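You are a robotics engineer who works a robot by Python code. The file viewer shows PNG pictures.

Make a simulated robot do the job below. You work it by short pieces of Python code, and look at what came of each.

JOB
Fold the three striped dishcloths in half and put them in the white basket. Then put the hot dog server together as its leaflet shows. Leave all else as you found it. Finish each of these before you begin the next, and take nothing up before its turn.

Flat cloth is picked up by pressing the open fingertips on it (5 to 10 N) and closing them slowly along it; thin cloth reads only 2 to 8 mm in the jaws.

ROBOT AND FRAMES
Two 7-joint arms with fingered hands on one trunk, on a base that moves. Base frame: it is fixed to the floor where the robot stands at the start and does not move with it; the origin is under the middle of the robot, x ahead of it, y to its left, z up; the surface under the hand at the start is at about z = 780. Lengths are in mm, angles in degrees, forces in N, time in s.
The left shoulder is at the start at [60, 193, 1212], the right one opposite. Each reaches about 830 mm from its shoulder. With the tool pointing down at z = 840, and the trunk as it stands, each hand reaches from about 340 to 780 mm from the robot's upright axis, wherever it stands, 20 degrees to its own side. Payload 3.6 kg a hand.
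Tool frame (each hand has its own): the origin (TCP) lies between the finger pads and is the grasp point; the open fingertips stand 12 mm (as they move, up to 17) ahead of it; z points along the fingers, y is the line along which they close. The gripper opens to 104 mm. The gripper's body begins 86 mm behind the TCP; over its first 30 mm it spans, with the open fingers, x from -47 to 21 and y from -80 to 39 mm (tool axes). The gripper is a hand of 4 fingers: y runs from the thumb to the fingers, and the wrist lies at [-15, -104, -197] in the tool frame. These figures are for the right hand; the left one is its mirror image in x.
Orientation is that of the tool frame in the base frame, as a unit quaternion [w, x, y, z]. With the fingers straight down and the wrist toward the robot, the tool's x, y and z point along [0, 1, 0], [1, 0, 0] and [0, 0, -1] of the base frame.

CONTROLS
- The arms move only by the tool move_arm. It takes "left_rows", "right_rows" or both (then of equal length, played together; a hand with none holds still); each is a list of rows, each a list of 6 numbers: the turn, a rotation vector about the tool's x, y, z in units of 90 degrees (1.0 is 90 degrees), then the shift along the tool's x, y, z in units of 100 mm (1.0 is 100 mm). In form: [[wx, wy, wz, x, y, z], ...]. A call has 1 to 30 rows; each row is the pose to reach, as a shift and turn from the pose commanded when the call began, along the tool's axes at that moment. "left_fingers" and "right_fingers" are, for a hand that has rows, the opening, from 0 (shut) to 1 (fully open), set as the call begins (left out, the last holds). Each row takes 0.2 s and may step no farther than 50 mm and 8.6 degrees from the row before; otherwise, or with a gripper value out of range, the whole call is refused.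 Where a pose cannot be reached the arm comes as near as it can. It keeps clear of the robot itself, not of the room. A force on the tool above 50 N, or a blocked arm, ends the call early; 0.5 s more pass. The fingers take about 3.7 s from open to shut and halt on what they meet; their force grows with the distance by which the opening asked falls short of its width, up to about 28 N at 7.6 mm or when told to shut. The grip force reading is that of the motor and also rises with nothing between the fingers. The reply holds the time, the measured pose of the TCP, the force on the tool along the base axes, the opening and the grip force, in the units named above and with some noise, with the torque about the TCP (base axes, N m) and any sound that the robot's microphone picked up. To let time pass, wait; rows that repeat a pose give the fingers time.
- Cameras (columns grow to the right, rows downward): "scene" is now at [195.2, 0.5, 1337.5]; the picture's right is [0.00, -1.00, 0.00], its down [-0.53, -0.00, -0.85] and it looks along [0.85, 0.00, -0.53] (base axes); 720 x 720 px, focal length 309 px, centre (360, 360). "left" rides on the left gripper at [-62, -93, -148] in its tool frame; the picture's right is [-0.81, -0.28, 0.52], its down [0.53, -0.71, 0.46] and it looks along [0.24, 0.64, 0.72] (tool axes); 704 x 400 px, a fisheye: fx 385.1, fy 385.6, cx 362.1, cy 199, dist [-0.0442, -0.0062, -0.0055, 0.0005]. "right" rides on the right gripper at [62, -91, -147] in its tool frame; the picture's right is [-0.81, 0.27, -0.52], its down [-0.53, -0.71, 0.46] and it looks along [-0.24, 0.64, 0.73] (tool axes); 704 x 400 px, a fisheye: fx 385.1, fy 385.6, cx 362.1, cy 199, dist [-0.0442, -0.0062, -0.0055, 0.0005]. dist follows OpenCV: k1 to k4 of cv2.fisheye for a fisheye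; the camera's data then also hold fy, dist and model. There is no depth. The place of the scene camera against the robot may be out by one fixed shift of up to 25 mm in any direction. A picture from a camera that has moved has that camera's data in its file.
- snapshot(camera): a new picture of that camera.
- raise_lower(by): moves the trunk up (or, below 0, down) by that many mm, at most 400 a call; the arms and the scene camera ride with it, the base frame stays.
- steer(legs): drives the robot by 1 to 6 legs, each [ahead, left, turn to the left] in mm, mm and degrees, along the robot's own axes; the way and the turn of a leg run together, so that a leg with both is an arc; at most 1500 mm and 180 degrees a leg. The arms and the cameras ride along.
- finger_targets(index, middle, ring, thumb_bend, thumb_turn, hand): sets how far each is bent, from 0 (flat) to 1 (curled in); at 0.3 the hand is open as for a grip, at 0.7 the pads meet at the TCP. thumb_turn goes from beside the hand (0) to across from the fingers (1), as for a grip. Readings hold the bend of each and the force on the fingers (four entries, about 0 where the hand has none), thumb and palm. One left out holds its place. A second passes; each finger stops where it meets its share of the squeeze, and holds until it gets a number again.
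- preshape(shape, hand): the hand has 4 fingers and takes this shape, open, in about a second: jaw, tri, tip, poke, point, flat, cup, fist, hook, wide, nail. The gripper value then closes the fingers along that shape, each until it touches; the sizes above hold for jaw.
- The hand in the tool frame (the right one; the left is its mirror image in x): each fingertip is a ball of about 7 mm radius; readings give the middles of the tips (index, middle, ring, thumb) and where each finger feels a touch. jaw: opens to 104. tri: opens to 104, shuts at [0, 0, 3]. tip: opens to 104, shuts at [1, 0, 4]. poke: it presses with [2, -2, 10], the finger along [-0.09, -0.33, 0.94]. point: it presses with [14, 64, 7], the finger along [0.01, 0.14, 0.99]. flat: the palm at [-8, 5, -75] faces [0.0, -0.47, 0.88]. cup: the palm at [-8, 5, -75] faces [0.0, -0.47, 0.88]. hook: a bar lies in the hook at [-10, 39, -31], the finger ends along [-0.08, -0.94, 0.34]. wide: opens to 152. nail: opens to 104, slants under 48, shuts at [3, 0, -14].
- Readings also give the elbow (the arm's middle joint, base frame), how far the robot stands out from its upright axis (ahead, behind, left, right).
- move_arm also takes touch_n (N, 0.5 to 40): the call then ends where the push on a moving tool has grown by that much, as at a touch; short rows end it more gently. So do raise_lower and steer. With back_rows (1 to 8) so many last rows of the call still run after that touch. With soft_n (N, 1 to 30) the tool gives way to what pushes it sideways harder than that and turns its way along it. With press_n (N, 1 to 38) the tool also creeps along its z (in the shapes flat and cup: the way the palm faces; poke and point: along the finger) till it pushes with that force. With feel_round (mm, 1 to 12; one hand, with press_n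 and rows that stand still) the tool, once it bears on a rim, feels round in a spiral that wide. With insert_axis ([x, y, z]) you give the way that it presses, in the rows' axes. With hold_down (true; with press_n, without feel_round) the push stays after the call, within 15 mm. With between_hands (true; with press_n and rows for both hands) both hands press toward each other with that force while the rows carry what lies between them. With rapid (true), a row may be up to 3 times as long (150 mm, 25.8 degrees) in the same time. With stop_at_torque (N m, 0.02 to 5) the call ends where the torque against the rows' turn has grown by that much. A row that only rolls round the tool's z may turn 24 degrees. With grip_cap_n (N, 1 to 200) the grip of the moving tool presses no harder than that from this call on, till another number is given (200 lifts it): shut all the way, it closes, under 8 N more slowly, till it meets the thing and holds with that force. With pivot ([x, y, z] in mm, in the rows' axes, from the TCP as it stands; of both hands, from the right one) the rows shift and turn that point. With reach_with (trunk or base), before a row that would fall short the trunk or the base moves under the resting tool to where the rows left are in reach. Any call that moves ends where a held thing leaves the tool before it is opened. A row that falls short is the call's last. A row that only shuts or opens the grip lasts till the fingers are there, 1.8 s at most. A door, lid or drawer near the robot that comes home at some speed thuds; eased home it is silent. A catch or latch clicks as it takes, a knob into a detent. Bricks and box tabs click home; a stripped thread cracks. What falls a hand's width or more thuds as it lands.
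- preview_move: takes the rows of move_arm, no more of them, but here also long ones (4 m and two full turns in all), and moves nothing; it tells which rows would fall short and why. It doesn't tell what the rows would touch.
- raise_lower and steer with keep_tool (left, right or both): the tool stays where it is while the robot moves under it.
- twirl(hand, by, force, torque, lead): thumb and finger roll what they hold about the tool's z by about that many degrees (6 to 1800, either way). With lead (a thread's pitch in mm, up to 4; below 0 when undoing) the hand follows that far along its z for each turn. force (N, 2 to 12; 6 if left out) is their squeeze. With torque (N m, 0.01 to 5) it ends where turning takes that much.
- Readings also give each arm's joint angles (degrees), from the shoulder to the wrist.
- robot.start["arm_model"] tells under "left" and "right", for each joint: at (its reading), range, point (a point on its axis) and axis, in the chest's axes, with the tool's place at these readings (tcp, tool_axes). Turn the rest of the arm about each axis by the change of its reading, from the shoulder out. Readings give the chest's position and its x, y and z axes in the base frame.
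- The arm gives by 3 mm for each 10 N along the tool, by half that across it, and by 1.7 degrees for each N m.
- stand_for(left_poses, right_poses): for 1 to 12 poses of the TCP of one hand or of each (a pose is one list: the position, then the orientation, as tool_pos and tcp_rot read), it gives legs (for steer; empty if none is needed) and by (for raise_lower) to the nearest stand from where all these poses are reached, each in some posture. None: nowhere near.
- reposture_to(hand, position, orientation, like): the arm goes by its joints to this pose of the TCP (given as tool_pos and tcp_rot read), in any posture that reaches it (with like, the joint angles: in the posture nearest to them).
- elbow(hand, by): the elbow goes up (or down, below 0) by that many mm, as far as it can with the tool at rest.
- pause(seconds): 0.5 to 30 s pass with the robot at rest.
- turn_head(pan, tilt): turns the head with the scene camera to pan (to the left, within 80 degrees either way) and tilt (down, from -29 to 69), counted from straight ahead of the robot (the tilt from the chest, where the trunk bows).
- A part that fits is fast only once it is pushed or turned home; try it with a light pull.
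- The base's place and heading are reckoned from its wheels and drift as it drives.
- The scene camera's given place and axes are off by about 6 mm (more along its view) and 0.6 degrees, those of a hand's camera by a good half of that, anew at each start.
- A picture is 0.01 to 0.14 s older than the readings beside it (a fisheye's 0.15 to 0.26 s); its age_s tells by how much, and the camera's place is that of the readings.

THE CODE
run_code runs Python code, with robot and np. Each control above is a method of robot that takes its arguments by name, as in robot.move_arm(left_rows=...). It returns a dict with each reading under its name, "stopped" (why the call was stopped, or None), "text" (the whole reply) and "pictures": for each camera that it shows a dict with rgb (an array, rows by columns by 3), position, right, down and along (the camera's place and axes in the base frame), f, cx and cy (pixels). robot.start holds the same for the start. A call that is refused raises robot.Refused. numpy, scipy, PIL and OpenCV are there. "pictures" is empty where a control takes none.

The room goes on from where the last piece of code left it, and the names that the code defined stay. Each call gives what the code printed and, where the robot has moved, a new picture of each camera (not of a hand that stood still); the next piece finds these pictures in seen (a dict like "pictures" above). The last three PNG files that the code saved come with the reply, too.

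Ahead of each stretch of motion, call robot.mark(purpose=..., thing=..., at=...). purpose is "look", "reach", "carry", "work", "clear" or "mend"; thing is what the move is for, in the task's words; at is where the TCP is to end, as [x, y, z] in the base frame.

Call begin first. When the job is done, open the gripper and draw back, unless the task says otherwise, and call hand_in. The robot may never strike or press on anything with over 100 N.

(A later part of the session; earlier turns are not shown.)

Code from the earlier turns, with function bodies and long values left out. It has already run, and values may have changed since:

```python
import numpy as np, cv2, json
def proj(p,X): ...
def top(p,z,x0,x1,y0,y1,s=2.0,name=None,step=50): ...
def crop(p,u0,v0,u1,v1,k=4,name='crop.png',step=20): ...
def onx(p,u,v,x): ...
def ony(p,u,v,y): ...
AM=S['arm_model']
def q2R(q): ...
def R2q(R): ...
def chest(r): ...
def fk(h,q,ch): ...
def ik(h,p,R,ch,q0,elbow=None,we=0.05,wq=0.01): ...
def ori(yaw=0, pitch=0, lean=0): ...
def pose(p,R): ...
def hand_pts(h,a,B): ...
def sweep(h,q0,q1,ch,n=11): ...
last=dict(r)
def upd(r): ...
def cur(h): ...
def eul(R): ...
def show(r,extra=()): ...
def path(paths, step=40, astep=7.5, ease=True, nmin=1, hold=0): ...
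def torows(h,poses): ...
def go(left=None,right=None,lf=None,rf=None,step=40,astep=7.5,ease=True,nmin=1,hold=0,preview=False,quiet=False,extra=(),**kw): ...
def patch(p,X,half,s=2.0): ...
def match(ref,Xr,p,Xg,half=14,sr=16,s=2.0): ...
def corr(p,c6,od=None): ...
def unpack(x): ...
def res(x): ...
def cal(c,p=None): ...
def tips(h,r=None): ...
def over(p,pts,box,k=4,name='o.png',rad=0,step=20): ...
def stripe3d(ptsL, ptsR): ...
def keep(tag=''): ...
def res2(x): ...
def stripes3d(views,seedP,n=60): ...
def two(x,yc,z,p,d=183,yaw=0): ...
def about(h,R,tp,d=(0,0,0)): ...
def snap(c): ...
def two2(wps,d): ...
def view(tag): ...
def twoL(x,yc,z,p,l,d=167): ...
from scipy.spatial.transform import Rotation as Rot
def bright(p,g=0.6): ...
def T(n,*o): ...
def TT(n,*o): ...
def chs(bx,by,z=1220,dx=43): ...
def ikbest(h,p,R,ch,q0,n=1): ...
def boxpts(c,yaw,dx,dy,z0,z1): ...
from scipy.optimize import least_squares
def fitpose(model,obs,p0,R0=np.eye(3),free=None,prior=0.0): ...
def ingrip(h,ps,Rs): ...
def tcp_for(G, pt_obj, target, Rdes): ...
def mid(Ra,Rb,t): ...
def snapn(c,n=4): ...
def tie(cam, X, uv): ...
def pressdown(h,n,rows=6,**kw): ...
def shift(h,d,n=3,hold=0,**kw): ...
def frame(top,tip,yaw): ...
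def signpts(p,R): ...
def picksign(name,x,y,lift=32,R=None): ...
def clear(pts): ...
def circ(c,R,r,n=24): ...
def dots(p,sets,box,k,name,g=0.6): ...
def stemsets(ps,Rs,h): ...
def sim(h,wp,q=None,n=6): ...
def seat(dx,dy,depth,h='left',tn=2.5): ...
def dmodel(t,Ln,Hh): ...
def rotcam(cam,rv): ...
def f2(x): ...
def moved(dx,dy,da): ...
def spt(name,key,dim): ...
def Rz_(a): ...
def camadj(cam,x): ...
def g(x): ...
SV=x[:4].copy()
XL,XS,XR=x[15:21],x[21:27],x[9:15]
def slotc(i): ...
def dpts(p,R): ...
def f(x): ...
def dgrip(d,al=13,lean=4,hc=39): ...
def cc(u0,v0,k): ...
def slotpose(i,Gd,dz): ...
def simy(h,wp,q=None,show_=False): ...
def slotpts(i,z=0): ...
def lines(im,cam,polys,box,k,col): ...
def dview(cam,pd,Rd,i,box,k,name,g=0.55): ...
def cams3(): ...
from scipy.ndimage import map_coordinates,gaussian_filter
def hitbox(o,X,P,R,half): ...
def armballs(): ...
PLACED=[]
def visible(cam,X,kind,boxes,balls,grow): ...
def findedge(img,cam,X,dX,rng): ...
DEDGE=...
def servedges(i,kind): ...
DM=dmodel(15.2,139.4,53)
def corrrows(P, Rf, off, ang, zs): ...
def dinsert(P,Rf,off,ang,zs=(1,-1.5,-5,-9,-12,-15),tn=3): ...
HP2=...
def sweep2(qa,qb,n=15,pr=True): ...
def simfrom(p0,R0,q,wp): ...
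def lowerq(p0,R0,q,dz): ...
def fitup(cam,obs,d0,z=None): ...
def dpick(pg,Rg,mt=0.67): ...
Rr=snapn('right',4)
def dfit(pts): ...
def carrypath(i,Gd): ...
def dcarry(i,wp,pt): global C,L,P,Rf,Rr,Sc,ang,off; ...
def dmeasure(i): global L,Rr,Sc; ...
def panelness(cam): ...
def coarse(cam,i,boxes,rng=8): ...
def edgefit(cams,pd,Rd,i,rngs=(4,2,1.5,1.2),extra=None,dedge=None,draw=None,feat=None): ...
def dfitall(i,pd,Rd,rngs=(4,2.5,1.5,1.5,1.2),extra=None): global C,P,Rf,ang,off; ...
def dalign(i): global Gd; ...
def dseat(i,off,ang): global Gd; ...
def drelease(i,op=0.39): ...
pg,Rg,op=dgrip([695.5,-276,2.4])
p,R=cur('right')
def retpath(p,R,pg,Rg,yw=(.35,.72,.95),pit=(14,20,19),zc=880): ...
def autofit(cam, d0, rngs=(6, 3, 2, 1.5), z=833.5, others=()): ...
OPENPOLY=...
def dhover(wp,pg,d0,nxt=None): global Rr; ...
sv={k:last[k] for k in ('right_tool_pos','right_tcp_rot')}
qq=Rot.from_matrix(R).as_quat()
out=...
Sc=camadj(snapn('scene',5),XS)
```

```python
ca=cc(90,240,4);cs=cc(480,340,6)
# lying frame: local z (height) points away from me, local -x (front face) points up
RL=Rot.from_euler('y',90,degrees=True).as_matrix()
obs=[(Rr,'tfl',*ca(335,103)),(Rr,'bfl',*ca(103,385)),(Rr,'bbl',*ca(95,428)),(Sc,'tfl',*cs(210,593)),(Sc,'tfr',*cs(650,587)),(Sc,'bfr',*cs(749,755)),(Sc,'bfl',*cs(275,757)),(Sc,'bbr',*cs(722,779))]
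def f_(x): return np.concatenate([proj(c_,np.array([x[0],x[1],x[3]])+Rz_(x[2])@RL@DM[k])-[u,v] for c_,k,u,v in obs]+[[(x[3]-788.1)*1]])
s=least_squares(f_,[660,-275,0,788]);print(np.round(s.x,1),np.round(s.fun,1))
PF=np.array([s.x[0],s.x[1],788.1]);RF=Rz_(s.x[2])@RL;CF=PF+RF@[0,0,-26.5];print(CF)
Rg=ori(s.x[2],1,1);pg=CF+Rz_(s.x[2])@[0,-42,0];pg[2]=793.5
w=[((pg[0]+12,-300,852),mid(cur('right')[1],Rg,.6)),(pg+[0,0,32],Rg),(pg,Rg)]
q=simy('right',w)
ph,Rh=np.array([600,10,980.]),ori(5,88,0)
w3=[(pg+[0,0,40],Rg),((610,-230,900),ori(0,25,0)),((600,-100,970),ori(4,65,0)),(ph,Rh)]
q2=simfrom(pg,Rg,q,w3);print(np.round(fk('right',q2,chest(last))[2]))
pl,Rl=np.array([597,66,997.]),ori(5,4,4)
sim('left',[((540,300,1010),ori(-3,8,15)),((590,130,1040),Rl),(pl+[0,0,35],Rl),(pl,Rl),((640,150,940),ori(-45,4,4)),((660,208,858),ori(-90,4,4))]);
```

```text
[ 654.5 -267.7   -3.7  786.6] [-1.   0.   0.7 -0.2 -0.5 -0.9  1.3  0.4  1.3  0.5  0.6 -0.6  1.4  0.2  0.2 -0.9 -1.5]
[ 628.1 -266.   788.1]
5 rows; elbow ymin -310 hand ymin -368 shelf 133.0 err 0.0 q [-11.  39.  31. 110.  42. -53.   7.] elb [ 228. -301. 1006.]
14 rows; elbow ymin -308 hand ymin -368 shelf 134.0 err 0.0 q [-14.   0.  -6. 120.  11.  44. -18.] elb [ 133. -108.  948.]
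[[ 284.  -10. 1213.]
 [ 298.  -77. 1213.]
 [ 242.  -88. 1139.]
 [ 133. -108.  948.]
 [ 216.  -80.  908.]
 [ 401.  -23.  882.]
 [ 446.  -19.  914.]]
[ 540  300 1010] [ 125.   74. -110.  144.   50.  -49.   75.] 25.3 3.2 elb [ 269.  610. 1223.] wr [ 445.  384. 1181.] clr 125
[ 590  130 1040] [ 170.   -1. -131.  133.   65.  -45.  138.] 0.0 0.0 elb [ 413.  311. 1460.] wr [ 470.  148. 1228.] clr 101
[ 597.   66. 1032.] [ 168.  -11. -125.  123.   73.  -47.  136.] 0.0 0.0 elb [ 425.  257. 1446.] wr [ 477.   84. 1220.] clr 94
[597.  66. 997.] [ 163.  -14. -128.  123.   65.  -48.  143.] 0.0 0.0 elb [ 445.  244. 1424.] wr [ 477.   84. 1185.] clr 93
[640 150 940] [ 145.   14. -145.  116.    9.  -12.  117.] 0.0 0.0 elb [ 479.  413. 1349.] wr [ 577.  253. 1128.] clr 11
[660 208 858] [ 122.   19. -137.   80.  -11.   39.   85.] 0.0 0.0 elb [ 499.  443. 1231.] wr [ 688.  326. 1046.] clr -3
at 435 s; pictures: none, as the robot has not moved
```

```python
ch=chest(last)
HPL=HP2.copy();HPL[:,0]*=-1
HPR=HP2.copy();HPR[:4,1]+=[7,7,7,-7]
def rel_left(variant,sep):
    # left tool pose in the right tool's frame; the right tool holds the divider's width along its y
    if variant==2: Rl=ori(0,0,0).T@ori(0,90+2,0);pl=np.array([sep,-15.,3.5])-Rl@[0,0,3.5]
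    else: Rl=ori(0,0,0).T@ori(0,-90+2,0);pl=np.array([sep,15.,3.5])-Rl@[0,0,3.5]
    return pl,Rl
rgs=np.array(AM['right']['range']);rgl=np.array(AM['left']['range'])
qR0=np.array([-11,39,31,110,42,-53,7.]);qL0=np.array([-6,44,36,124,86,-66,-8.])
def hov(variant,sep,seedR,seedL):
    pl,Rl=rel_left(variant,sep)
    def e(x):
        a,B,pr=fk('right',x[:7],ch);a2,B2,p2=fk('left',x[7:],ch)
        out=[(a+B@pl-a2)*.5,Rot.from_matrix(B2@(B@Rl).T).as_rotvec()*150]
        for q,rg,pts,aa,BB,HPx in((x[:7],rgs,pr,a,B,HPR),(x[7:],rgl,p2,a2,B2,HPL)):
            out.append(np.maximum(0,28-np.minimum(q-rg[:,0],rg[:,1]-q))*.3);Pn=HPx[:,:3]@BB.T+aa
            out.append([max(0,900-(Pn[:,2]-HPx[:,3]).min())*.2,max(0,(Pn[:,0]+HPx[:,3]).max()-690)*.2,max(0,pts[3][2]-1010)*.05,max(0,(Pn[:,2]+HPx[:,3]).max()-1150)*.1,max(0,abs(q[5])-60)*.1])
        out+=[(x[:7]-qR0)*.02,(x[7:]-qL0)*.02,[max(0,560-a[0])*.05]]
        return np.concatenate(out)
    s=least_squares(e,np.r_[seedR,seedL]);x=s.x;a,B,pr=fk('right',x[:7],ch);a2,B2,p2=fk('left',x[7:],ch)
    A=HPR[:,:3]@B.T+a;Bm=HPL[:,:3]@B2.T+a2;D=np.linalg.norm(A[:,None]-Bm[None],axis=2)-HPR[:,3][:,None]-HPL[:,3][None]
    fa=min(np.linalg.norm((pr[3]*(1-t)+pr[5]*t)-(p2[3]*(1-u)+p2[5]*u)) for t in np.linspace(0,1,6) for u in np.linspace(0,1,6))-124
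    print(variant,'cost',round(s.cost,1),'R',np.round(a),np.round(eul(B)),np.round(x[:7]),'elb',np.round(pr[3]),'\n   L',np.round(a2),np.round(eul(B2)),np.round(x[7:]),'elb',np.round(p2[3]),'gap',round(D.min()),np.unravel_index(D.argmin(),D.shape),'forearms',round(fa),'length axis',np.round(B[:,0],2))
    return x
X={}
for v in (2,1):
    for sR,sL in ((qR0,qL0),([0,10,0,110,-40,0,0],[0,10,0,110,-40,0,0]),([0,10,0,110,100,0,0],[0,10,0,110,100,0,0])):
        X[v,sR[4]]=hov(v,66,np.array(sR,float),np.array(sL,float))
```

```text
2 cost 6.5 R [639. 319. 948.] [-67. -62. -55.] [ 36.   4. -38. 116.  10. -65. 109.] elb [385. -64. 912.] 
   L [ 659.  340. 1010.] [-67.  30. -55.] [  32.   34.    2.  118.   91.  -61. -100.] elb [247. 486. 961.] gap 31 (np.int64(9), np.int64(6)) forearms 220 length axis [0.5 0.2 0.8]
2 cost 7.4 R [ 629.  342. 1037.] [ 60.  61. -54.] [ 33.   4. -38. 116.   9. -26.  54.] elb [367. -66. 907.] 
   L [ 579.  364. 1080.] [ 60. 153. -54.] [  5.  41.  -4. 118.  -1.  47. -48.] elb [131. 489. 979.] gap 31 (np.int64(9), np.int64(6)) forearms 220 length axis [-0.5  0.3  0.8]
2 cost 6.8 R [ 631.   66. 1098.] [ 90.  90. -31.] [ 21.   6.  18. 116. 121. -62. -38.] elb [ 319. -113.  902.] 
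   L [ 565.   69. 1117.] [  90. -178.  -31.] [ 16.   5. -37. 117. 136. -36. 102.] elb [197. 303. 900.] gap 31 (np.int64(9), np.int64(6)) forearms 179 length axis [-0.9 -0.   0.5]
1 cost 3.9 R [632. 327. 992.] [44. 64. 67.] [ 29.   5. -46. 116.  -9. -22. -51.] elb [348. -75. 903.] 
   L [612. 364. 938.] [ 44. -24.  67.] [ 16.  25.  13. 116.  74. -60.  38.] elb [183. 435. 932.] gap 34 (np.int64(6), np.int64(9)) forearms 214 length axis [-0.3  0.3 -0.9]
1 cost 6.1 R [ 633.   65. 1070.] [-46. 172.  55.] [ 12.  40. -11. 117. -15.  48. -45.] elb [ 314. -273.  969.] 
   L [ 651.  108. 1019.] [-46.  84.  55.] [ 15.   5. -30. 118.  77.  -1. -18.] elb [196. 306. 900.] gap 34 (np.int64(6), np.int64(9)) forearms 219 length axis [ 0.4  0.4 -0.8]
1 cost 6.1 R [ 559.  241. 1121.] [ -70. -178.   29.] [ 16.   4. -30. 117. 136. -40. 105.] elb [283. -89. 900.] 
   L [ 608.  278. 1090.] [-70.  94.  29.] [ 24.   5.  11. 110. 124. -61. -47.] elb [242. 338. 902.] gap 34 (np.int64(6), np.int64(9)) forearms 192 length axis [ 0.8  0.3 -0.5]
at 435 s; pictures: none, as the robot has not moved
```

```python
Rins=ori(-90,4,4)
qLi,e1,e2,pts=ik('left',np.array([660,208,858.]),Rins,ch,np.array([35,40,-20,115,65,-75,-38.]));print('left at slot 3',np.round(qLi),np.round(pts[3]),e1)
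def hov2(variant,sep,x0,wr=3.0):
    pl,Rl=rel_left(variant,sep)
    def e(x):
        a,B,pr=fk('right',x[:7],ch);a2,B2,p2=fk('left',x[7:],ch)
        out=[(a+B@pl-a2)*.5,Rot.from_matrix(B2@(B@Rl).T).as_rotvec()*150]
        for q,rg,pts,aa,BB,HPx in((x[:7],rgs,pr,a,B,HPR),(x[7:],rgl,p2,a2,B2,HPL)):
            out.append(np.maximum(0,np.array([25,30,25,15,25,25,25])-np.minimum(q-rg[:,0],rg[:,1]-q))*.3);Pn=HPx[:,:3]@BB.T+aa
            out.append([max(0,905-(Pn[:,2]-HPx[:,3]).min())*.2,max(0,(Pn[:,0]+HPx[:,3]).max()-700)*.2,max(0,pts[3][2]-1060)*.05,max(0,(Pn[:,2]+HPx[:,3]).max()-1170)*.1,max(0,abs(q[5])-75)*.1])
        out+=[(x[:7]-qR0)*.015,(x[7:]-qL0)*.01,(x[7:]-qLi)*.01,[max(0,580-a[0])*.05,max(0,905-(a+B@[112,0,0])[2])*.2],Rot.from_matrix(B@Rg.T).as_rotvec()*wr,Rot.from_matrix(B2@Rins.T).as_rotvec()*wr]
        return np.concatenate(out)
    s=least_squares(e,x0);x=s.x;a,B,pr=fk('right',x[:7],ch);a2,B2,p2=fk('left',x[7:],ch)
    fa=min(np.linalg.norm((pr[3]*(1-t)+pr[5]*t)-(p2[3]*(1-u)+p2[5]*u)) for t in np.linspace(0,1,6) for u in np.linspace(0,1,6))-124
    print(variant,'cost',round(s.cost,1),'R',np.round(a),np.round(eul(B)),np.round(x[:7]),'elb',np.round(pr[3]),'wr',np.round(pr[5]),'turn',round(np.degrees(Rot.from_matrix(B@Rg.T).magnitude())),'\n   L',np.round(a2),np.round(eul(B2)),np.round(x[7:]),'elb',np.round(p2[3]),'wr',np.round(p2[5]),'turn',round(np.degrees(Rot.from_matrix(B2@Rins.T).magnitude())),'forearms',round(fa),'length axis',np.round(B[:,0],2))
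    return x
Y={k:hov2(k[0],66,X[k],wr=2.5) for k in X}
```

```text
left at slot 3 [ 63.  15. -35.  80.  72. -92. -62.] [415. 406. 991.] 0.002169524834231927
2 cost 9.9 R [638. -19. 951.] [-53. -49. -35.] [ 17.  52.   7. 129.  69. -76.  90.] elb [ 353. -319. 1022.] wr [ 580. -163. 1112.] turn 67 
   L [667.  21. 998.] [-53.  43. -35.] [ 42.   7. -45. 119.  26. -44. -39.] elb [330. 340. 922.] wr [ 517.  172. 1067.] turn 59 forearms 220 length axis [0.7 0.5 0.6]
2 cost 9.9 R [638. -19. 951.] [-53. -49. -35.] [ 17.  52.   7. 129.  69. -76.  90.] elb [ 353. -319. 1022.] wr [ 580. -163. 1112.] turn 67 
   L [667.  21. 998.] [-53.  43. -35.] [ 42.   7. -45. 119.  26. -44. -39.] elb [330. 340. 922.] wr [ 517.  172. 1067.] turn 59 forearms 220 length axis [0.7 0.5 0.6]
2 cost 17.4 R [593.  13. 944.] [-15. -25. -60.] [  3.  32.  17. 130.  78. -65.  41.] elb [ 268. -258.  959.] wr [ 533. -178. 1043.] turn 64 
   L [ 583.   46. 1003.] [-15.  67. -60.] [ 11.   6. -54. 129. 140.  23. 148.] elb [164. 296. 905.] wr [ 373.  125. 1008.] turn 87 forearms 212 length axis [0.1 0.5 0.9]
1 cost 14.5 R [570.  79. 972.] [-15.  59.  37.] [  6.   8. -53. 129. -99. -72.  31.] elb [ 221. -112.  911.] wr [354. 133. 990.] turn 65 
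   L [598. 134. 944.] [-16. -29.  37.] [ 77.  27. -59.  99.  85. -78.  35.] elb [ 432.  466. 1051.] wr [ 641.  275. 1112.] turn 75 forearms 190 length axis [ 0.2  0.8 -0.6]
1 cost 16.6 R [569.  68. 971.] [-16.  59.  36.] [   1.    6.  -49.  130.   78.   67. -145.] elb [ 198. -109.  917.] wr [353. 125. 988.] turn 65 
   L [598. 124. 943.] [-16. -29.  36.] [ 78.  25. -60.  99.  84. -78.  37.] elb [ 439.  459. 1053.] wr [ 641.  260. 1115.] turn 74 forearms 191 length axis [ 0.2  0.8 -0.6]
1 cost 26.1 R [ 641.  171. 1004.] [14. 70. 62.] [  7.   4. -32. 132. 139.  20. 148.] elb [231. -98. 907.] wr [ 436.   83. 1002.] turn 98 
   L [639. 218. 953.] [ 14. -18.  62.] [ 35.  16.  -6. 112.  67. -75.  35.] elb [288. 401. 924.] wr [ 552.  403. 1043.] turn 105 forearms 195 length axis [-0.1  0.5 -0.9]
at 435 s; pictures: none, as the robot has not moved
```

```python
def simh(h,p0,R0,q,wp,pr=False):
    sv={k:last[k] for k in (h+'_tool_pos',h+'_tcp_rot')};qq=Rot.from_matrix(R0).as_quat()
    last[h+'_tool_pos']=list(p0);last[h+'_tcp_rot']=[qq[3],*qq[:3]]
    try: out=path({h:wp})[h]
    finally: last.update(sv)
    ch=chest(last);q=np.array(q,float);E=[];rg=np.array(AM[h]['range']);Hx=HPR if h=='right' else HPL
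    for p1,R1 in out:
        q,e1,e2,pts=ik(h,p1,R1,ch,q);Pn=Hx[:,:3]@R1.T+p1
        E.append([pts[3][1],(Pn[:,2]-Hx[:,3]).min(),clear(pts),-e1,np.minimum(q-rg[:,0],rg[:,1]-q).min(),-(Pn[:,0]+Hx[:,3]).max(),-pts[3][2]])
        if pr: print(np.round(p1),np.round(q),np.round(pts[3]))
    E=np.round(np.array(E).min(0),1);print(h,len(out),'rows; elb y',E[0],'zmin',E[1],'shelf',E[2],'err',-E[3],'limit margin',E[4],'xmax',-E[5],'elb zmax',-E[6],'q',np.round(q),'elb',np.round(pts[3]));return q
qpick=simh('right',*cur('right'),last['right_joint angles'],w)
for ph,Rh in ((np.array([630,30,951.]),ori(-53,-49,-35)),(np.array([630,60,955.]),ori(-45,-42,-38)),(np.array([625,60,955.]),ori(-35,-35,-42))):
    w3=[(pg+[0,0,45],Rg),((632,-230,900),mid(Rg,Rh,.08)),((640,-80,945),mid(Rg,Rh,.55)),(ph,Rh)]
    simh('right',pg,Rg,qpick,w3)
    a,b=rel_left(2,66);pl,Rl=ph+Rh@a,Rh@b;print('  left target',np.round(pl),eul(Rl))
    p0,R0=cur('left');wl=[((560,330,985),mid(R0,Rl,.5)),(pl-Rl[:,2]*110,Rl),(pl-Rl[:,2]*35,Rl),(pl,Rl)]
    ql=simh('left',p0,R0,last['left_joint angles'],wl)
    simh('left',pl,Rl,ql,[((650,170,945),mid(Rl,Rins,.7)),((660,208,885),Rins),((660,208,858),Rins)])
```

```text
right 5 rows; elb y -309.8 zmin 781.9 shelf 133.0 err 0.0 limit margin 25.9 xmax 715.4 elb zmax 1017.1 q [-11.  39.  31. 110.  42. -53.   7.] elb [ 228. -301. 1006.]
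right 13 rows; elb y -322.5 zmin 805.3 shelf 10.0 err 0.0 limit margin 11.3 xmax 702.7 elb zmax 1022.4 q [ 26.  28.   6. 133.  54. -97.  87.] elb [ 365. -217.  941.]
  left target [659.  70. 998.] [-53.  43. -35.]
left 16 rows; elb y 486.7 zmin 922.3 shelf 94.0 err 24.9 limit margin 0.0 xmax 689.0 elb zmax 1217.1 q [ 109.   30. -115.  124.  -31.  -41.   75.] elb [ 469.  487. 1173.]
left 10 rows; elb y 443.3 zmin 845.0 shelf -20.0 err 0.0 limit margin 9.6 xmax 748.2 elb zmax 1282.2 q [ 122.   19. -137.   80.  -11.   39.   85.] elb [ 499.  443. 1231.]
right 13 rows; elb y -322.3 zmin 804.2 shelf 16.0 err 0.0 limit margin 9.1 xmax 702.1 elb zmax 1022.6 q [ 28.  27.  -0. 135.  48. -96.  85.] elb [ 375. -205.  937.]
  left target [ 651.  104. 1003.] [-45.  50. -38.]
left 15 rows; elb y 479.4 zmin 922.1 shelf 130.0 err 34.0 limit margin 0.0 xmax 678.5 elb zmax 1159.2 q [ 101.   37. -112.  128.  -42.  -44.   73.] elb [ 436.  516. 1142.]
left 11 rows; elb y 442.2 zmin 845.0 shelf -19.0 err 0.0 limit margin 9.1 xmax 748.2 elb zmax 1280.8 q [ 122.   19. -138.   80.  -10.   39.   84.] elb [ 499.  442. 1232.]
right 13 rows; elb y -322.3 zmin 803.9 shelf 23.0 err 0.0 limit margin 7.7 xmax 702.4 elb zmax 1022.8 q [ 25.  28.   1. 136.  48. -90.  77.] elb [ 361. -214.  938.]
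  left target [ 636.  106. 1005.] [-35.  57. -42.]
left 16 rows; elb y 469.1 zmin 922.2 shelf 174.0 err 43.1 limit margin 0.0 xmax 660.1 elb zmax 1053.0 q [ 75.  39. -92. 131. -44. -43.  51.] elb [ 383.  512. 1048.]
left 12 rows; elb y 483.4 zmin 845.0 shelf 10.0 err 0.0 limit margin 11.7 xmax 748.2 elb zmax 1242.4 q [ 101.   30. -100.   80.  123.  -52.  -68.] elb [ 465.  483. 1142.]
at 435 s; pictures: none, as the robot has not moved
```

```python
def sweepL(qa,qb,others,n=13,pr=True):
    ch=chest(last);m=[]
    for t in np.linspace(0,1,n):
        q=np.array(qa)*(1-t)+np.array(qb)*t;a,B,pts=fk('left',q,ch);Pn=HPL[:,:3]@B.T+a;r_=HPL[:,3]
        ds=min(np.linalg.norm(np.maximum(0,np.maximum([752,-28,780]-X_,X_-[770,356,902])))-rr for X_,rr in zip(Pn,r_))
        do=(np.linalg.norm(Pn[:,None]-others[None,:,:3],axis=2)-r_[:,None]-others[None,:,3]).min()
        m.append([(Pn[:,2]-r_).min(),ds,do,clear(pts)])
        if pr: print(np.round(a),np.round(eul(B)),'zmin,signs,other,shelf',np.round(m[-1]),np.round(pts[3]))
    print('min',np.round(np.array(m).min(0)))
for ph,Rh in ((np.array([640,15,955.]),ori(-50,-45,-36)),):
    w3=[(pg+[0,0,45],Rg),((636,-230,900),mid(Rg,Rh,.05)),((648,-100,945),mid(Rg,Rh,.5)),(ph,Rh)]
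    qh=simh('right',pg,Rg,qpick,w3)
    a,b=rel_left(2,66);pl,Rl=ph+Rh@a,Rh@b;print('  left target',np.round(pl),eul(Rl))
    oth=np.vstack([np.c_[HPR[:,:3]@Rh.T+ph,HPR[:,3]],[[*(ph+Rh@[x_,y_,3.5]),9] for x_ in np.linspace(-27,112,8) for y_ in (-20,0,20)]])
    pp=pl-Rl[:,2]*60
    qp,e1,e2,pts=ik('left',pp,Rl,ch,np.array([42,15,-45,119,26,-44,-39.]),elbow=np.array([330,400,930]),we=0.02);print(np.round(qp),e1,np.round(pts[3]))
    sweepL(last['left_joint angles'],qp,oth)
    ql=simh('left',pp,Rl,qp,[(pl-Rl[:,2]*30,Rl),(pl,Rl)])
    simh('left',pl,Rl,ql,[(pl-Rl[:,2]*40,Rl),((650,170,945),mid(Rl,Rins,.6)),((660,208,885),Rins),((660,208,858),Rins)],pr=True)
```

```text
right 13 rows; elb y -322.0 zmin 805.2 shelf 7.0 err 0.0 limit margin 12.0 xmax 709.7 elb zmax 1021.7 q [ 26.  29.   8. 132.  54. -97.  83.] elb [ 368. -223.  944.]
  left target [ 666.   57. 1002.] [-50.  47. -36.]
[ 41.  21. -45. 135.  24. -43. -28.] 0.012154930563507966 [307. 411. 933.]
[486. 472. 934.] [-8. 10. 24.] zmin,signs,other,shelf [919. 251. 412. 223.] [  90.  508. 1018.]
[504. 450. 920.] [-11.  12.  22.] zmin,signs,other,shelf [904. 224. 386. 214.] [ 103.  501. 1003.]
[522. 425. 909.] [-15.  14.  19.] zmin,signs,other,shelf [892. 198. 356. 205.] [117. 494. 989.]
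[541. 398. 904.] [-19.  17.  15.] zmin,signs,other,shelf [885. 169. 323. 195.] [132. 486. 976.]
[560. 367. 902.] [-23.  20.  12.] zmin,signs,other,shelf [882. 142. 286. 185.] [149. 478. 965.]
[579. 335. 905.] [-27.  23.   7.] zmin,signs,other,shelf [884. 123. 247. 174.] [167. 470. 955.]
[596. 301. 913.] [-31.  26.   3.] zmin,signs,other,shelf [890. 112. 207. 164.] [186. 462. 946.]
[610. 265. 926.] [-35.  29.  -3.] zmin,signs,other,shelf [901. 104. 165. 154.] [205. 454. 940.]
[621. 228. 942.] [-39.  32.  -9.] zmin,signs,other,shelf [916. 104. 123. 145.] [225. 445. 935.]
[629. 190. 962.] [-42.  35. -15.] zmin,signs,other,shelf [935. 115.  86. 137.] [246. 437. 932.]
[631. 151. 985.] [-45.  39. -22.] zmin,signs,other,shelf [958. 134.  50. 131.] [266. 428. 930.]
[ 628.  113. 1010.] [-48.  43. -29.] zmin,signs,other,shelf [982. 148.  28. 128.] [287. 419. 930.]
[ 619.   75. 1035.] [-50.  47. -36.] zmin,signs,other,shelf [998. 168.  44. 129.] [307. 411. 933.]
min [882. 104.  28. 128.]
left 3 rows; elb y 397.4 zmin 965.1 shelf 112.0 err 0.0 limit margin 12.1 xmax 694.8 elb zmax 935.3 q [ 45.  17. -48. 122.  26. -35. -31.] elb [329. 397. 935.]
[ 644.   64. 1018.] [ 43.  19. -47. 128.  25. -39. -30.] [319. 401. 933.]
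[ 635.   78. 1023.] [ 46.  22. -45. 131.  30. -44. -28.] [327. 421. 944.]
[ 637.   98. 1012.] [ 51.  26. -45. 130.  42. -48. -29.] [343. 448. 965.]
[641. 121. 994.] [ 55.  30. -44. 126.  54. -50. -33.] [352. 470. 985.]
[645. 143. 973.] [ 59.  33. -44. 120.  65. -54. -38.] [360. 483. 999.]
[649. 163. 953.] [ 62.  33. -45. 114.  74. -59. -44.] [ 369.  487. 1009.]
[652. 178. 936.] [ 65.  32. -46. 107.  80. -65. -48.] [ 383.  484. 1018.]
[656. 193. 921.] [ 69.  30. -48.  99.  84. -72. -51.] [ 399.  478. 1026.]
[659. 205. 903.] [ 72.  27. -50.  90.  87. -78. -54.] [ 417.  467. 1034.]
[660. 208. 877.] [ 73.  24. -52.  82.  88. -81. -58.] [ 429.  452. 1034.]
[660. 208. 858.] [ 72.  24. -53.  80.  87. -80. -60.] [ 426.  448. 1028.]
left 11 rows; elb y 401.4 zmin 845.0 shelf 23.0 err 0.0 limit margin 12.7 xmax 748.2 elb zmax 1034.4 q [ 72.  24. -53.  80.  87. -80. -60.] elb [ 426.  448. 1028.]
at 435 s; pictures: none, as the robot has not moved
```

```python
robot.mark(purpose='mend',thing='divider',at=[float(v) for v in np.round(pg)])
r=go(right=[((pg[0]+16,-298,852),mid(cur('right')[1],Rg,.6)),(pg+[0,0,28],Rg)],rf=0.66,step=20,astep=5,hold=1,extra=('fingertips',))
Rr=snapn('right',4);p,R=cur('right')
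over(bright(Rr,0.5),dpts(PF,RF),(90,100,450,400),3,'a.png');print([np.round(p+R@np.array(t),1) for t in last['right_fingertips']])
```

```text
t 436.4 stopped None | base [200.6, 104.6, 11.7] chest [241.1, 108.2, 1221.3] out [420.0, 260.0, 520.0, 540.0]
  left [486.2, 471.8, 934.9] ypl [-7.7  9.7 24.1] F [0.0, -0.3, 0.3] w 27.4 g 0.0 elb [90.0, 508.0, 1018.0] q [-6, 44, 36, 124, 86, -66, -8]
      fingertips [[-5.5, 20.9, 3.5], [11.3, 21.2, 3.4], [26.5, 21.1, -0.1], [0.8, -21.9, 2.6]]
  right [625.2, -307.2, 821.5] ypl [-4.   1.1  1.2] F [-0.4, 0.2, 0.2] w 69.7 g 0.0 elb [227.0, -305.0, 1010.0] q [-11, 39, 34, 114, 42, -57, 8]
      fingertips [[6.2, 40.2, 3.8], [-11.4, 40.8, 3.8], [-26.4, 41.7, -0.1], [0.3, -43.1, 3.3]]
  * right joints allow a turn about the tool's z of [240.0, -190.0]
[array([ 665.8, -303.9,  818.3]), array([ 665.2, -321.5,  818.7]), array([ 665. , -336.4,  822.9]), array([ 582.3, -304. ,  817.4])]
at 436 s; pictures: scene, right, a.png
```

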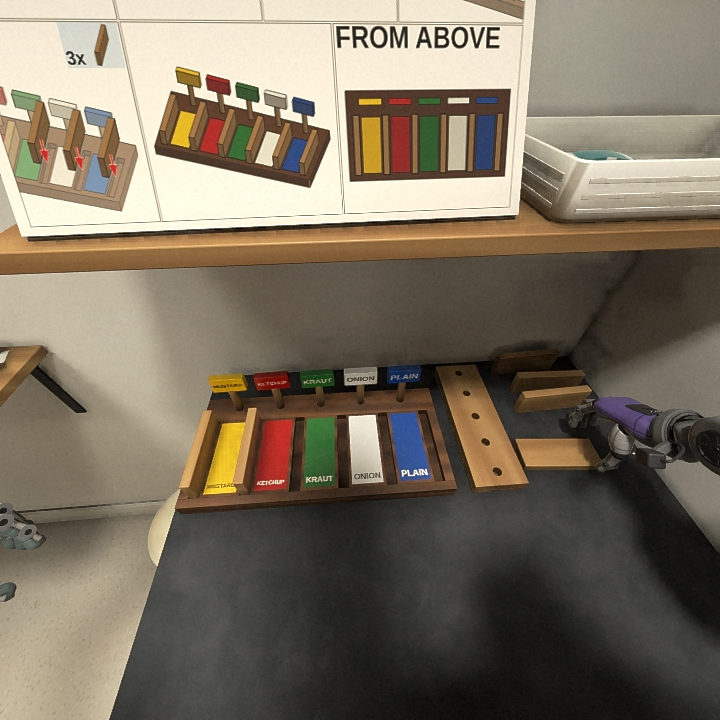

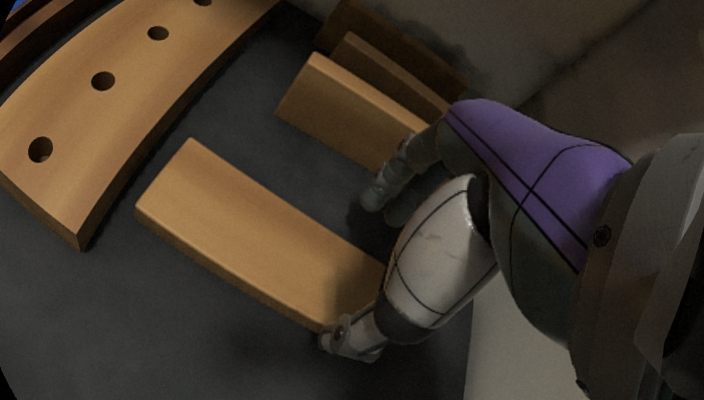

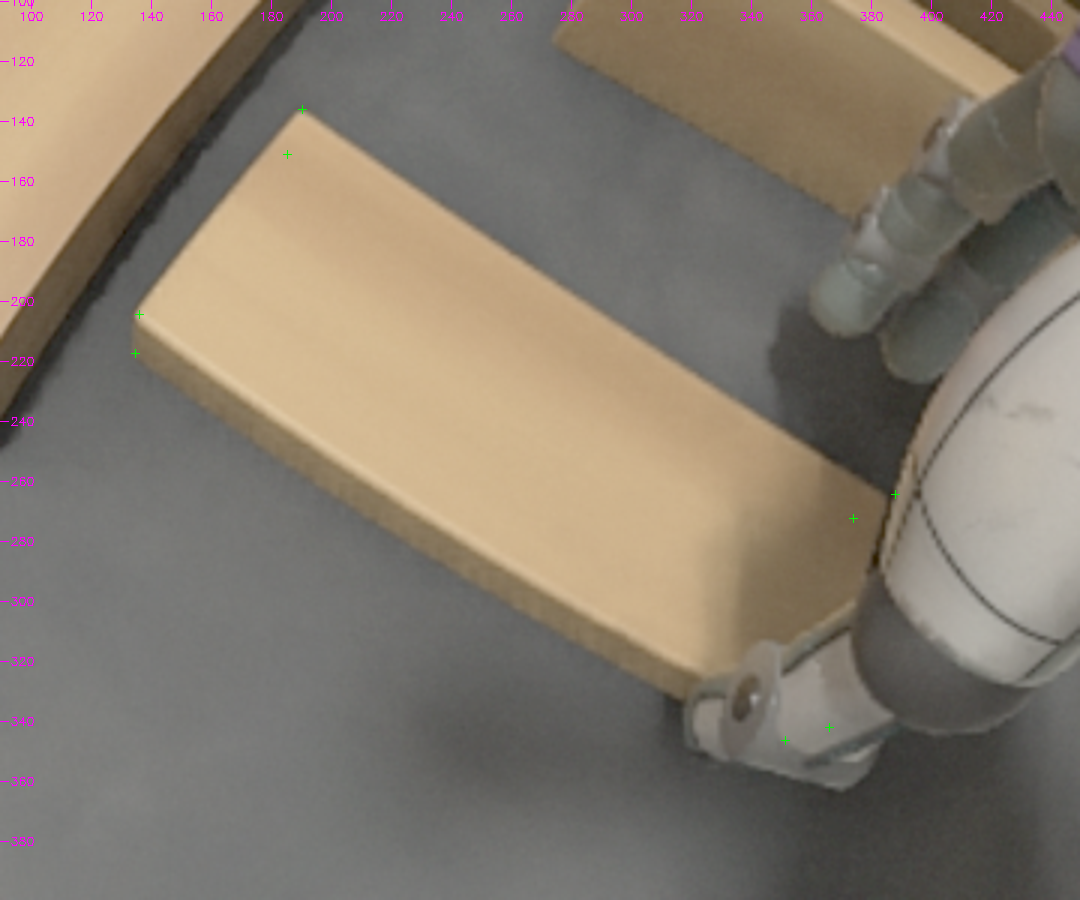

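```python
r=go(right=[(pg+[0.5,0.5,-0.7],Rg)],step=12,quiet=True,touch_n=4);print(r['stopped'],r['right_tool_pos'],r['right_force'],r['right_finger forces'])
r=upd(robot.finger_targets(index=0.7,middle=0.57,thumb_bend=0.7,hand='right'));print(r['right_force'],r['right_finger forces'],r['right_bend'],r['right_fingertips'],r['right_width'],r.get('right_touch'))
Rr=snapn('right',4)
over(bright(Rr,0.5),dpts(PF,RF),(110,70,450,370),3,'a.png');
```

```text
None [625.6, -307.4, 793.4] [-0.4, 0.6, 0.0] [0.1, 0.0, 0.0, 0.0, 0.0, 0.0]
[-3.1, 2.5, 4.3] [4.9, 8.8, 0.1, 0.0, 16.3, 0.1] [0.45, 0.48, 0.44, 0.35, 1.0] [[10.1, 34.8, 8.3], [-12.4, 34.9, 6.0], [-26.4, 41.7, -0.1], [-0.8, -28.7, 5.6]] 50.4 [[9.0, 30.3, 4.8], [-11.8, 30.9, 5.1], None, [0.0, -24.8, 5.8]]
at 439 s; pictures: scene, right, a.png
```

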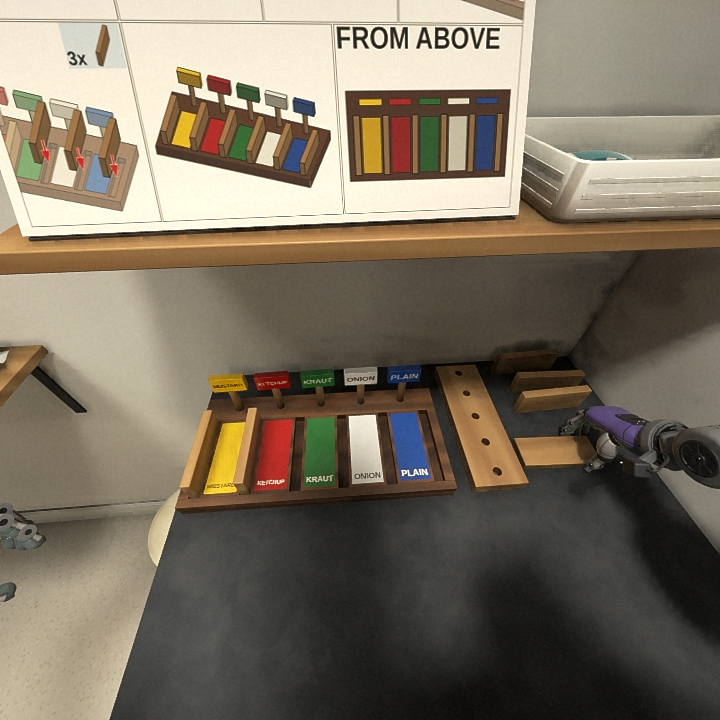

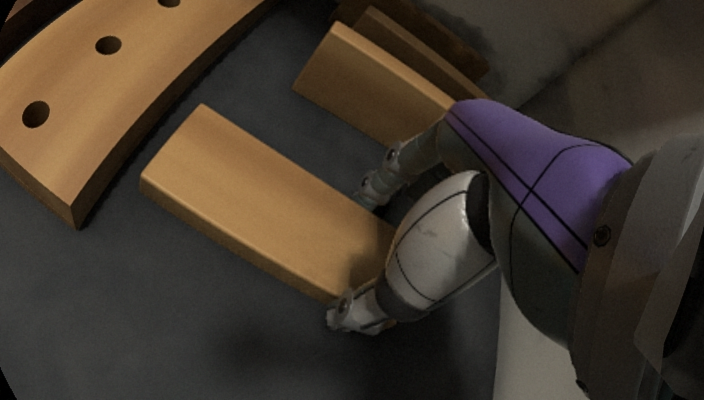

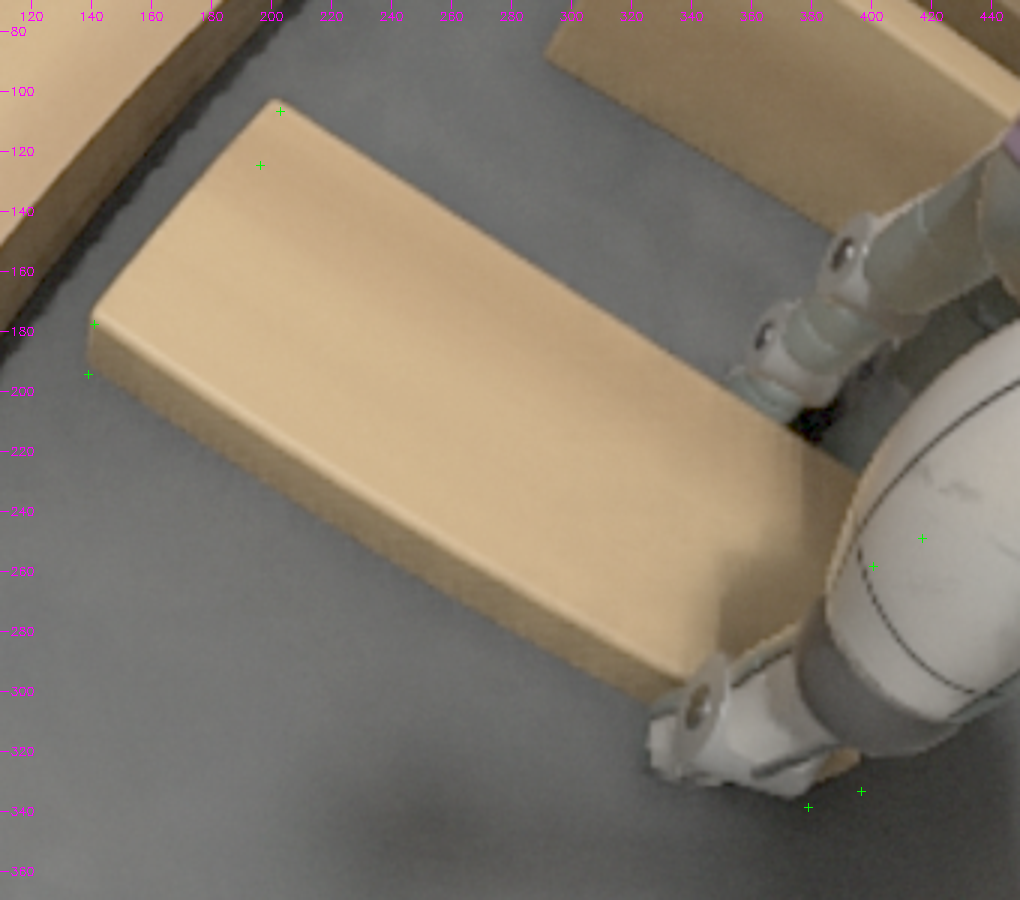

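```python
robot.mark(purpose='mend',thing='divider',at=[625,-300,840])
p,R=cur('right')
r=go(right=[(p+[0,0,20],R),(p+[2,8,48],R)],step=14,hold=1,extra=('finger forces','fingertips','touch'))
Rr=snapn('right',4);crop(bright(Rr,0.5),110,70,450,370,3,'a.png');
```

```text
t 440.5 stopped None | base [200.6, 104.6, 11.7] chest [241.2, 108.1, 1221.3] out [420.0, 260.0, 520.0, 530.0]
  left [486.3, 471.7, 934.9] ypl [-7.7  9.8 24. ] F [0.0, -0.1, 0.1] w 27.4 g 0.0 elb [90.0, 508.0, 1018.0] q [-6, 44, 36, 124, 86, -66, -8]
      finger forces [0.0, 0.1, 0.0, 0.0, 0.0, 0.0]
      fingertips [[-5.5, 20.9, 3.5], [11.3, 21.2, 3.4], [26.5, 21.1, -0.1], [0.8, -21.9, 2.6]]
      touch None
  right [628.0, -299.3, 841.2] ypl [-3.8  0.9  1. ] F [-0.4, 0.2, -1.2] w 50.4 g 15.4 elb [231.0, -310.0, 1015.0] q [-11, 40, 36, 117, 43, -61, 11]
      finger forces [5.1, 9.8, 0.0, 0.0, 15.1, 0.1]
      fingertips [[9.2, 35.5, 7.9], [-12.4, 36.6, 6.1], [-26.4, 41.7, -0.1], [-4.6, -28.6, 5.9]]
      touch [[9.2, 31.2, 5.2], [-12.4, 31.7, 6.6], None, [-2.5, -23.9, 5.5]]
  * right_touch [[9.2, 31.2, 5.2], [-12.4, 31.7, 6.6], None, [-2.5, -23.9, 5.5]]
  * right joints allow a turn about the tool's z of [250.0, -190.0]
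at 441 s; pictures: scene, right, a.png
```

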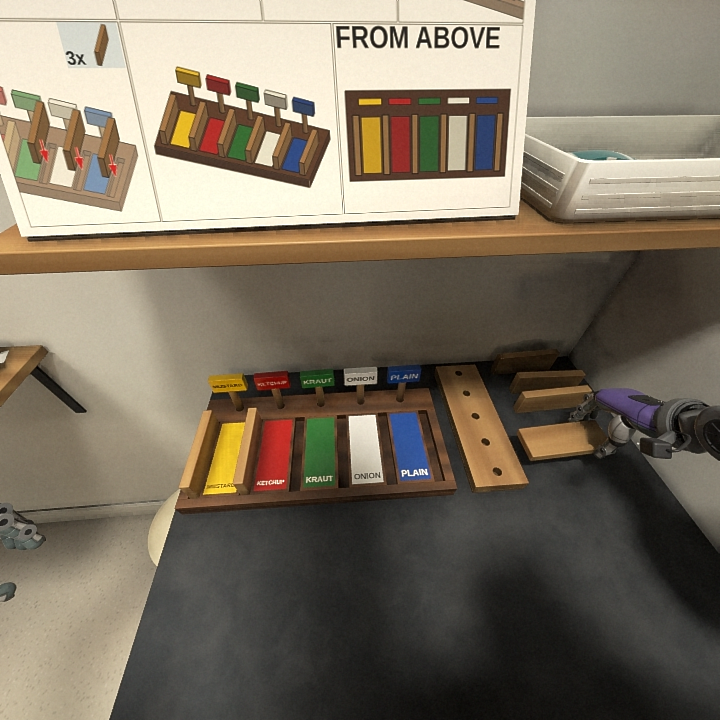

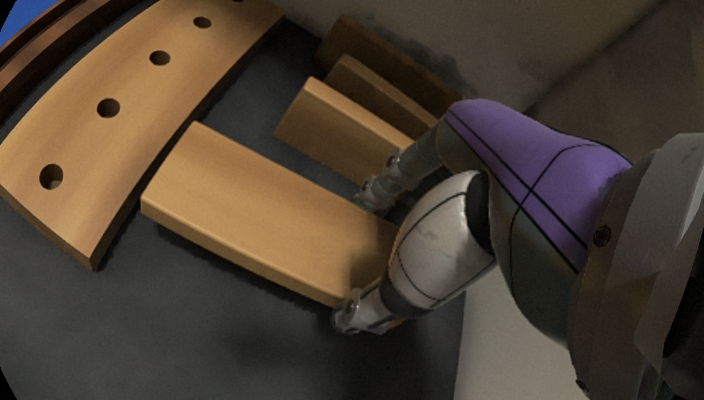

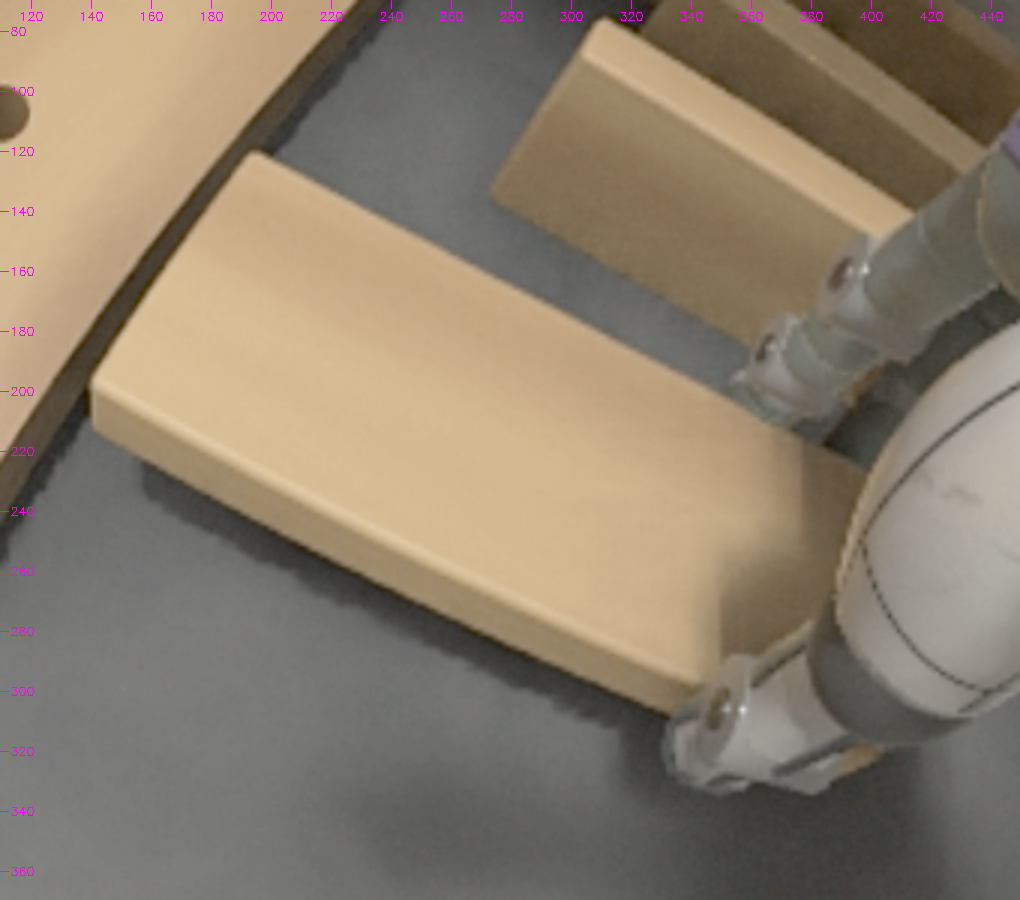

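```python
Sc=camadj(snapn('scene',5),XS);ca=cc(110,70,3)
p,R=cur('right')
pd,Rd,_=fitpose(DM,[(Rr,'tfl',*ca(253,147)),(Rr,'bfl',*ca(90,381)),(Rr,'bbl',*ca(92,432)),(Rr,'bfr',*ca(886,752))],PF+[2,8,48],RF)
print([np.round(v) for v in dpts(pd,Rd)])
over(bright(Sc,0.6),dpts(pd,Rd),(500,400,640,480),7,'b.png');over(bright(Rr,0.5),dpts(pd,Rd),(110,70,450,370),3,'a.png');
```

```text
pos [ 659.4 -259.3  831.2] yaw,pitch,roll [-78.5  86.6 -80. ] extra [] res [-1.1, 0.2, 0.7, 0.5, 0.2, -1.1, 0.2, 0.4]
[array([ 657., -189.,  835.]), array([ 661., -328.,  843.]), array([ 658., -190.,  820.]), array([ 661., -329.,  828.]), array([ 604., -191.,  834.]), array([ 608., -330.,  842.]), array([ 605., -192.,  819.]), array([ 608., -331.,  827.])]
at 441 s; pictures: b.png, a.png
```

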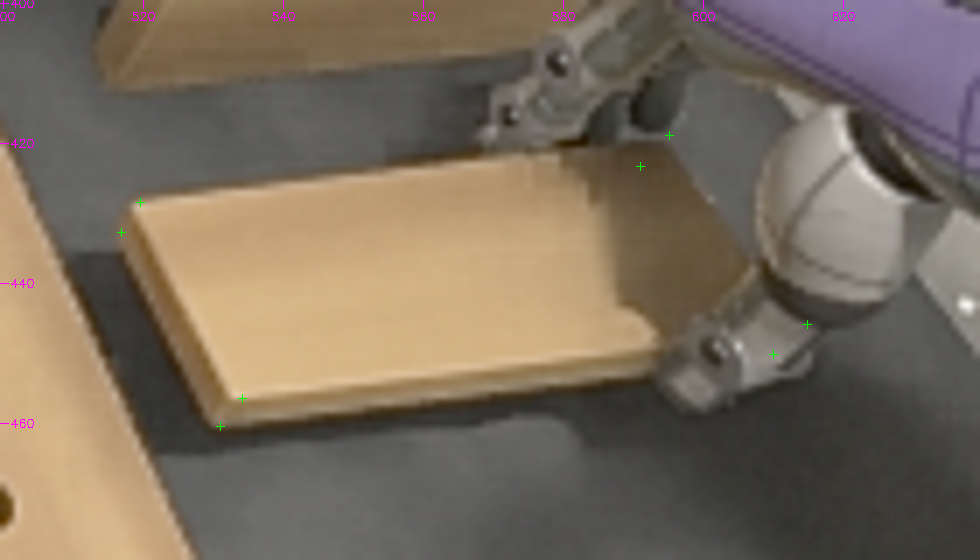

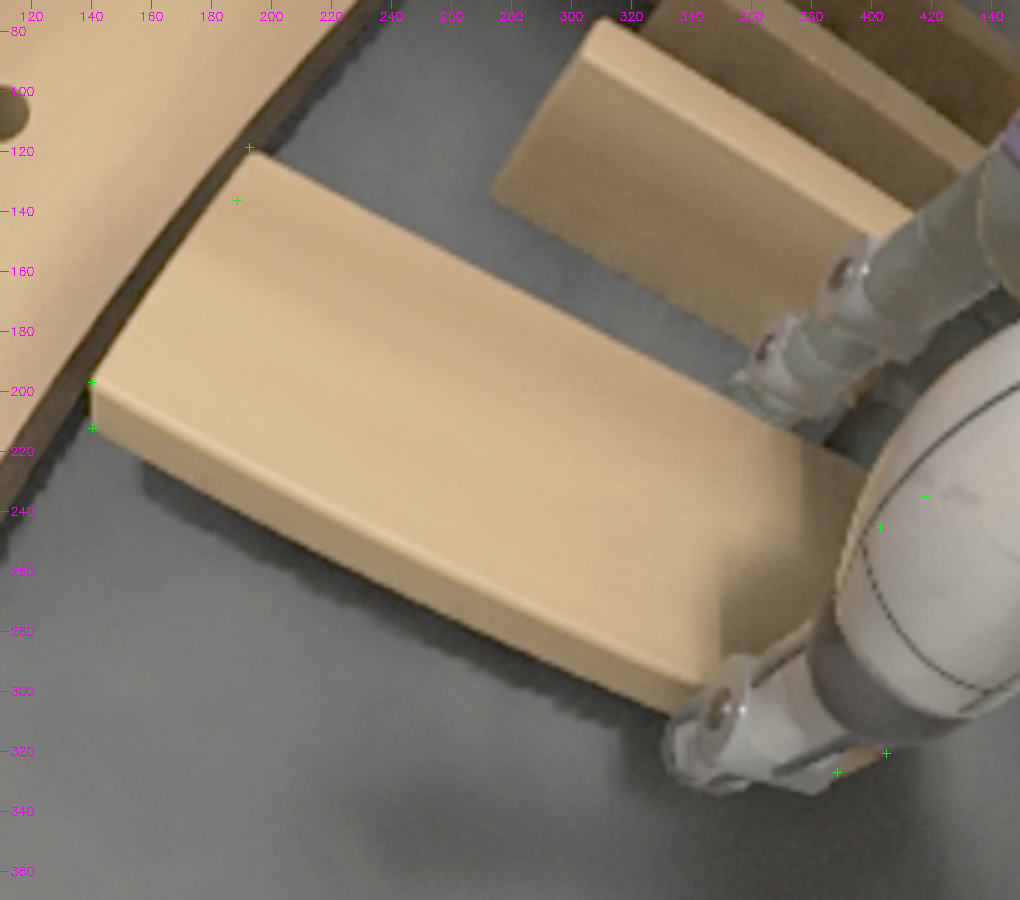

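```python
Ry180=Rot.from_euler('y',180,degrees=True).as_matrix()
GR=ingrip('right',pd+Rd@[0,0,-53],Rd@Ry180)
ph,Rh=np.array([630,15,944.]),ori(-50,-45,-36);p,R=cur('right')
w3=[((634,-235,895),mid(R,Rh,.05)),((645,-105,935),mid(R,Rh,.5)),(ph,Rh)]
simh('right',p,R,last['right_joint angles'],w3)
Pn_,Rn_=ph+Rh@GR[0],Rh@GR[1];print([np.round(v) for v in dpts(Pn_,Rn_)])
def leftgrip(Pn_,Rn_,yo=20,depth=13):
    Rl=Rn_@ori(0,3,2);return Pn_+Rn_@[0,yo,-depth]-Rl@[2.5,0,3.5],Rl
pl,Rl=leftgrip(Pn_,Rn_);print(pl,eul(Rl))
go(right=w3,step=32,astep=6,preview=True);
```

```text
right 12 rows; elb y -317.2 zmin 845.1 shelf 16.0 err 0.0 limit margin 10.8 xmax 706.8 elb zmax 1015.6 q [ 23.  27.   9. 133.  52. -97.  81.] elb [ 352. -214.  937.]
[array([ 669.,   95., 1013.]), array([594.,  15., 927.]), array([ 672.,   83., 1022.]), array([597.,   3., 936.]), array([713.,  83., 985.]), array([638.,   3., 900.]), array([716.,  71., 994.]), array([641.,  -9., 909.])]
[650.3  56.8 980.2] [-45.   50.9 -36.7]
14 rows: every row is in reach
right fingertips at the last pose, as now bent (base frame): [[660.0, 16.0, 925.0], [649.0, 3.0, 913.0], [645.0, -11.0, 904.0], [603.0, 25.0, 955.0]]
at 441 s; pictures: scene
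```

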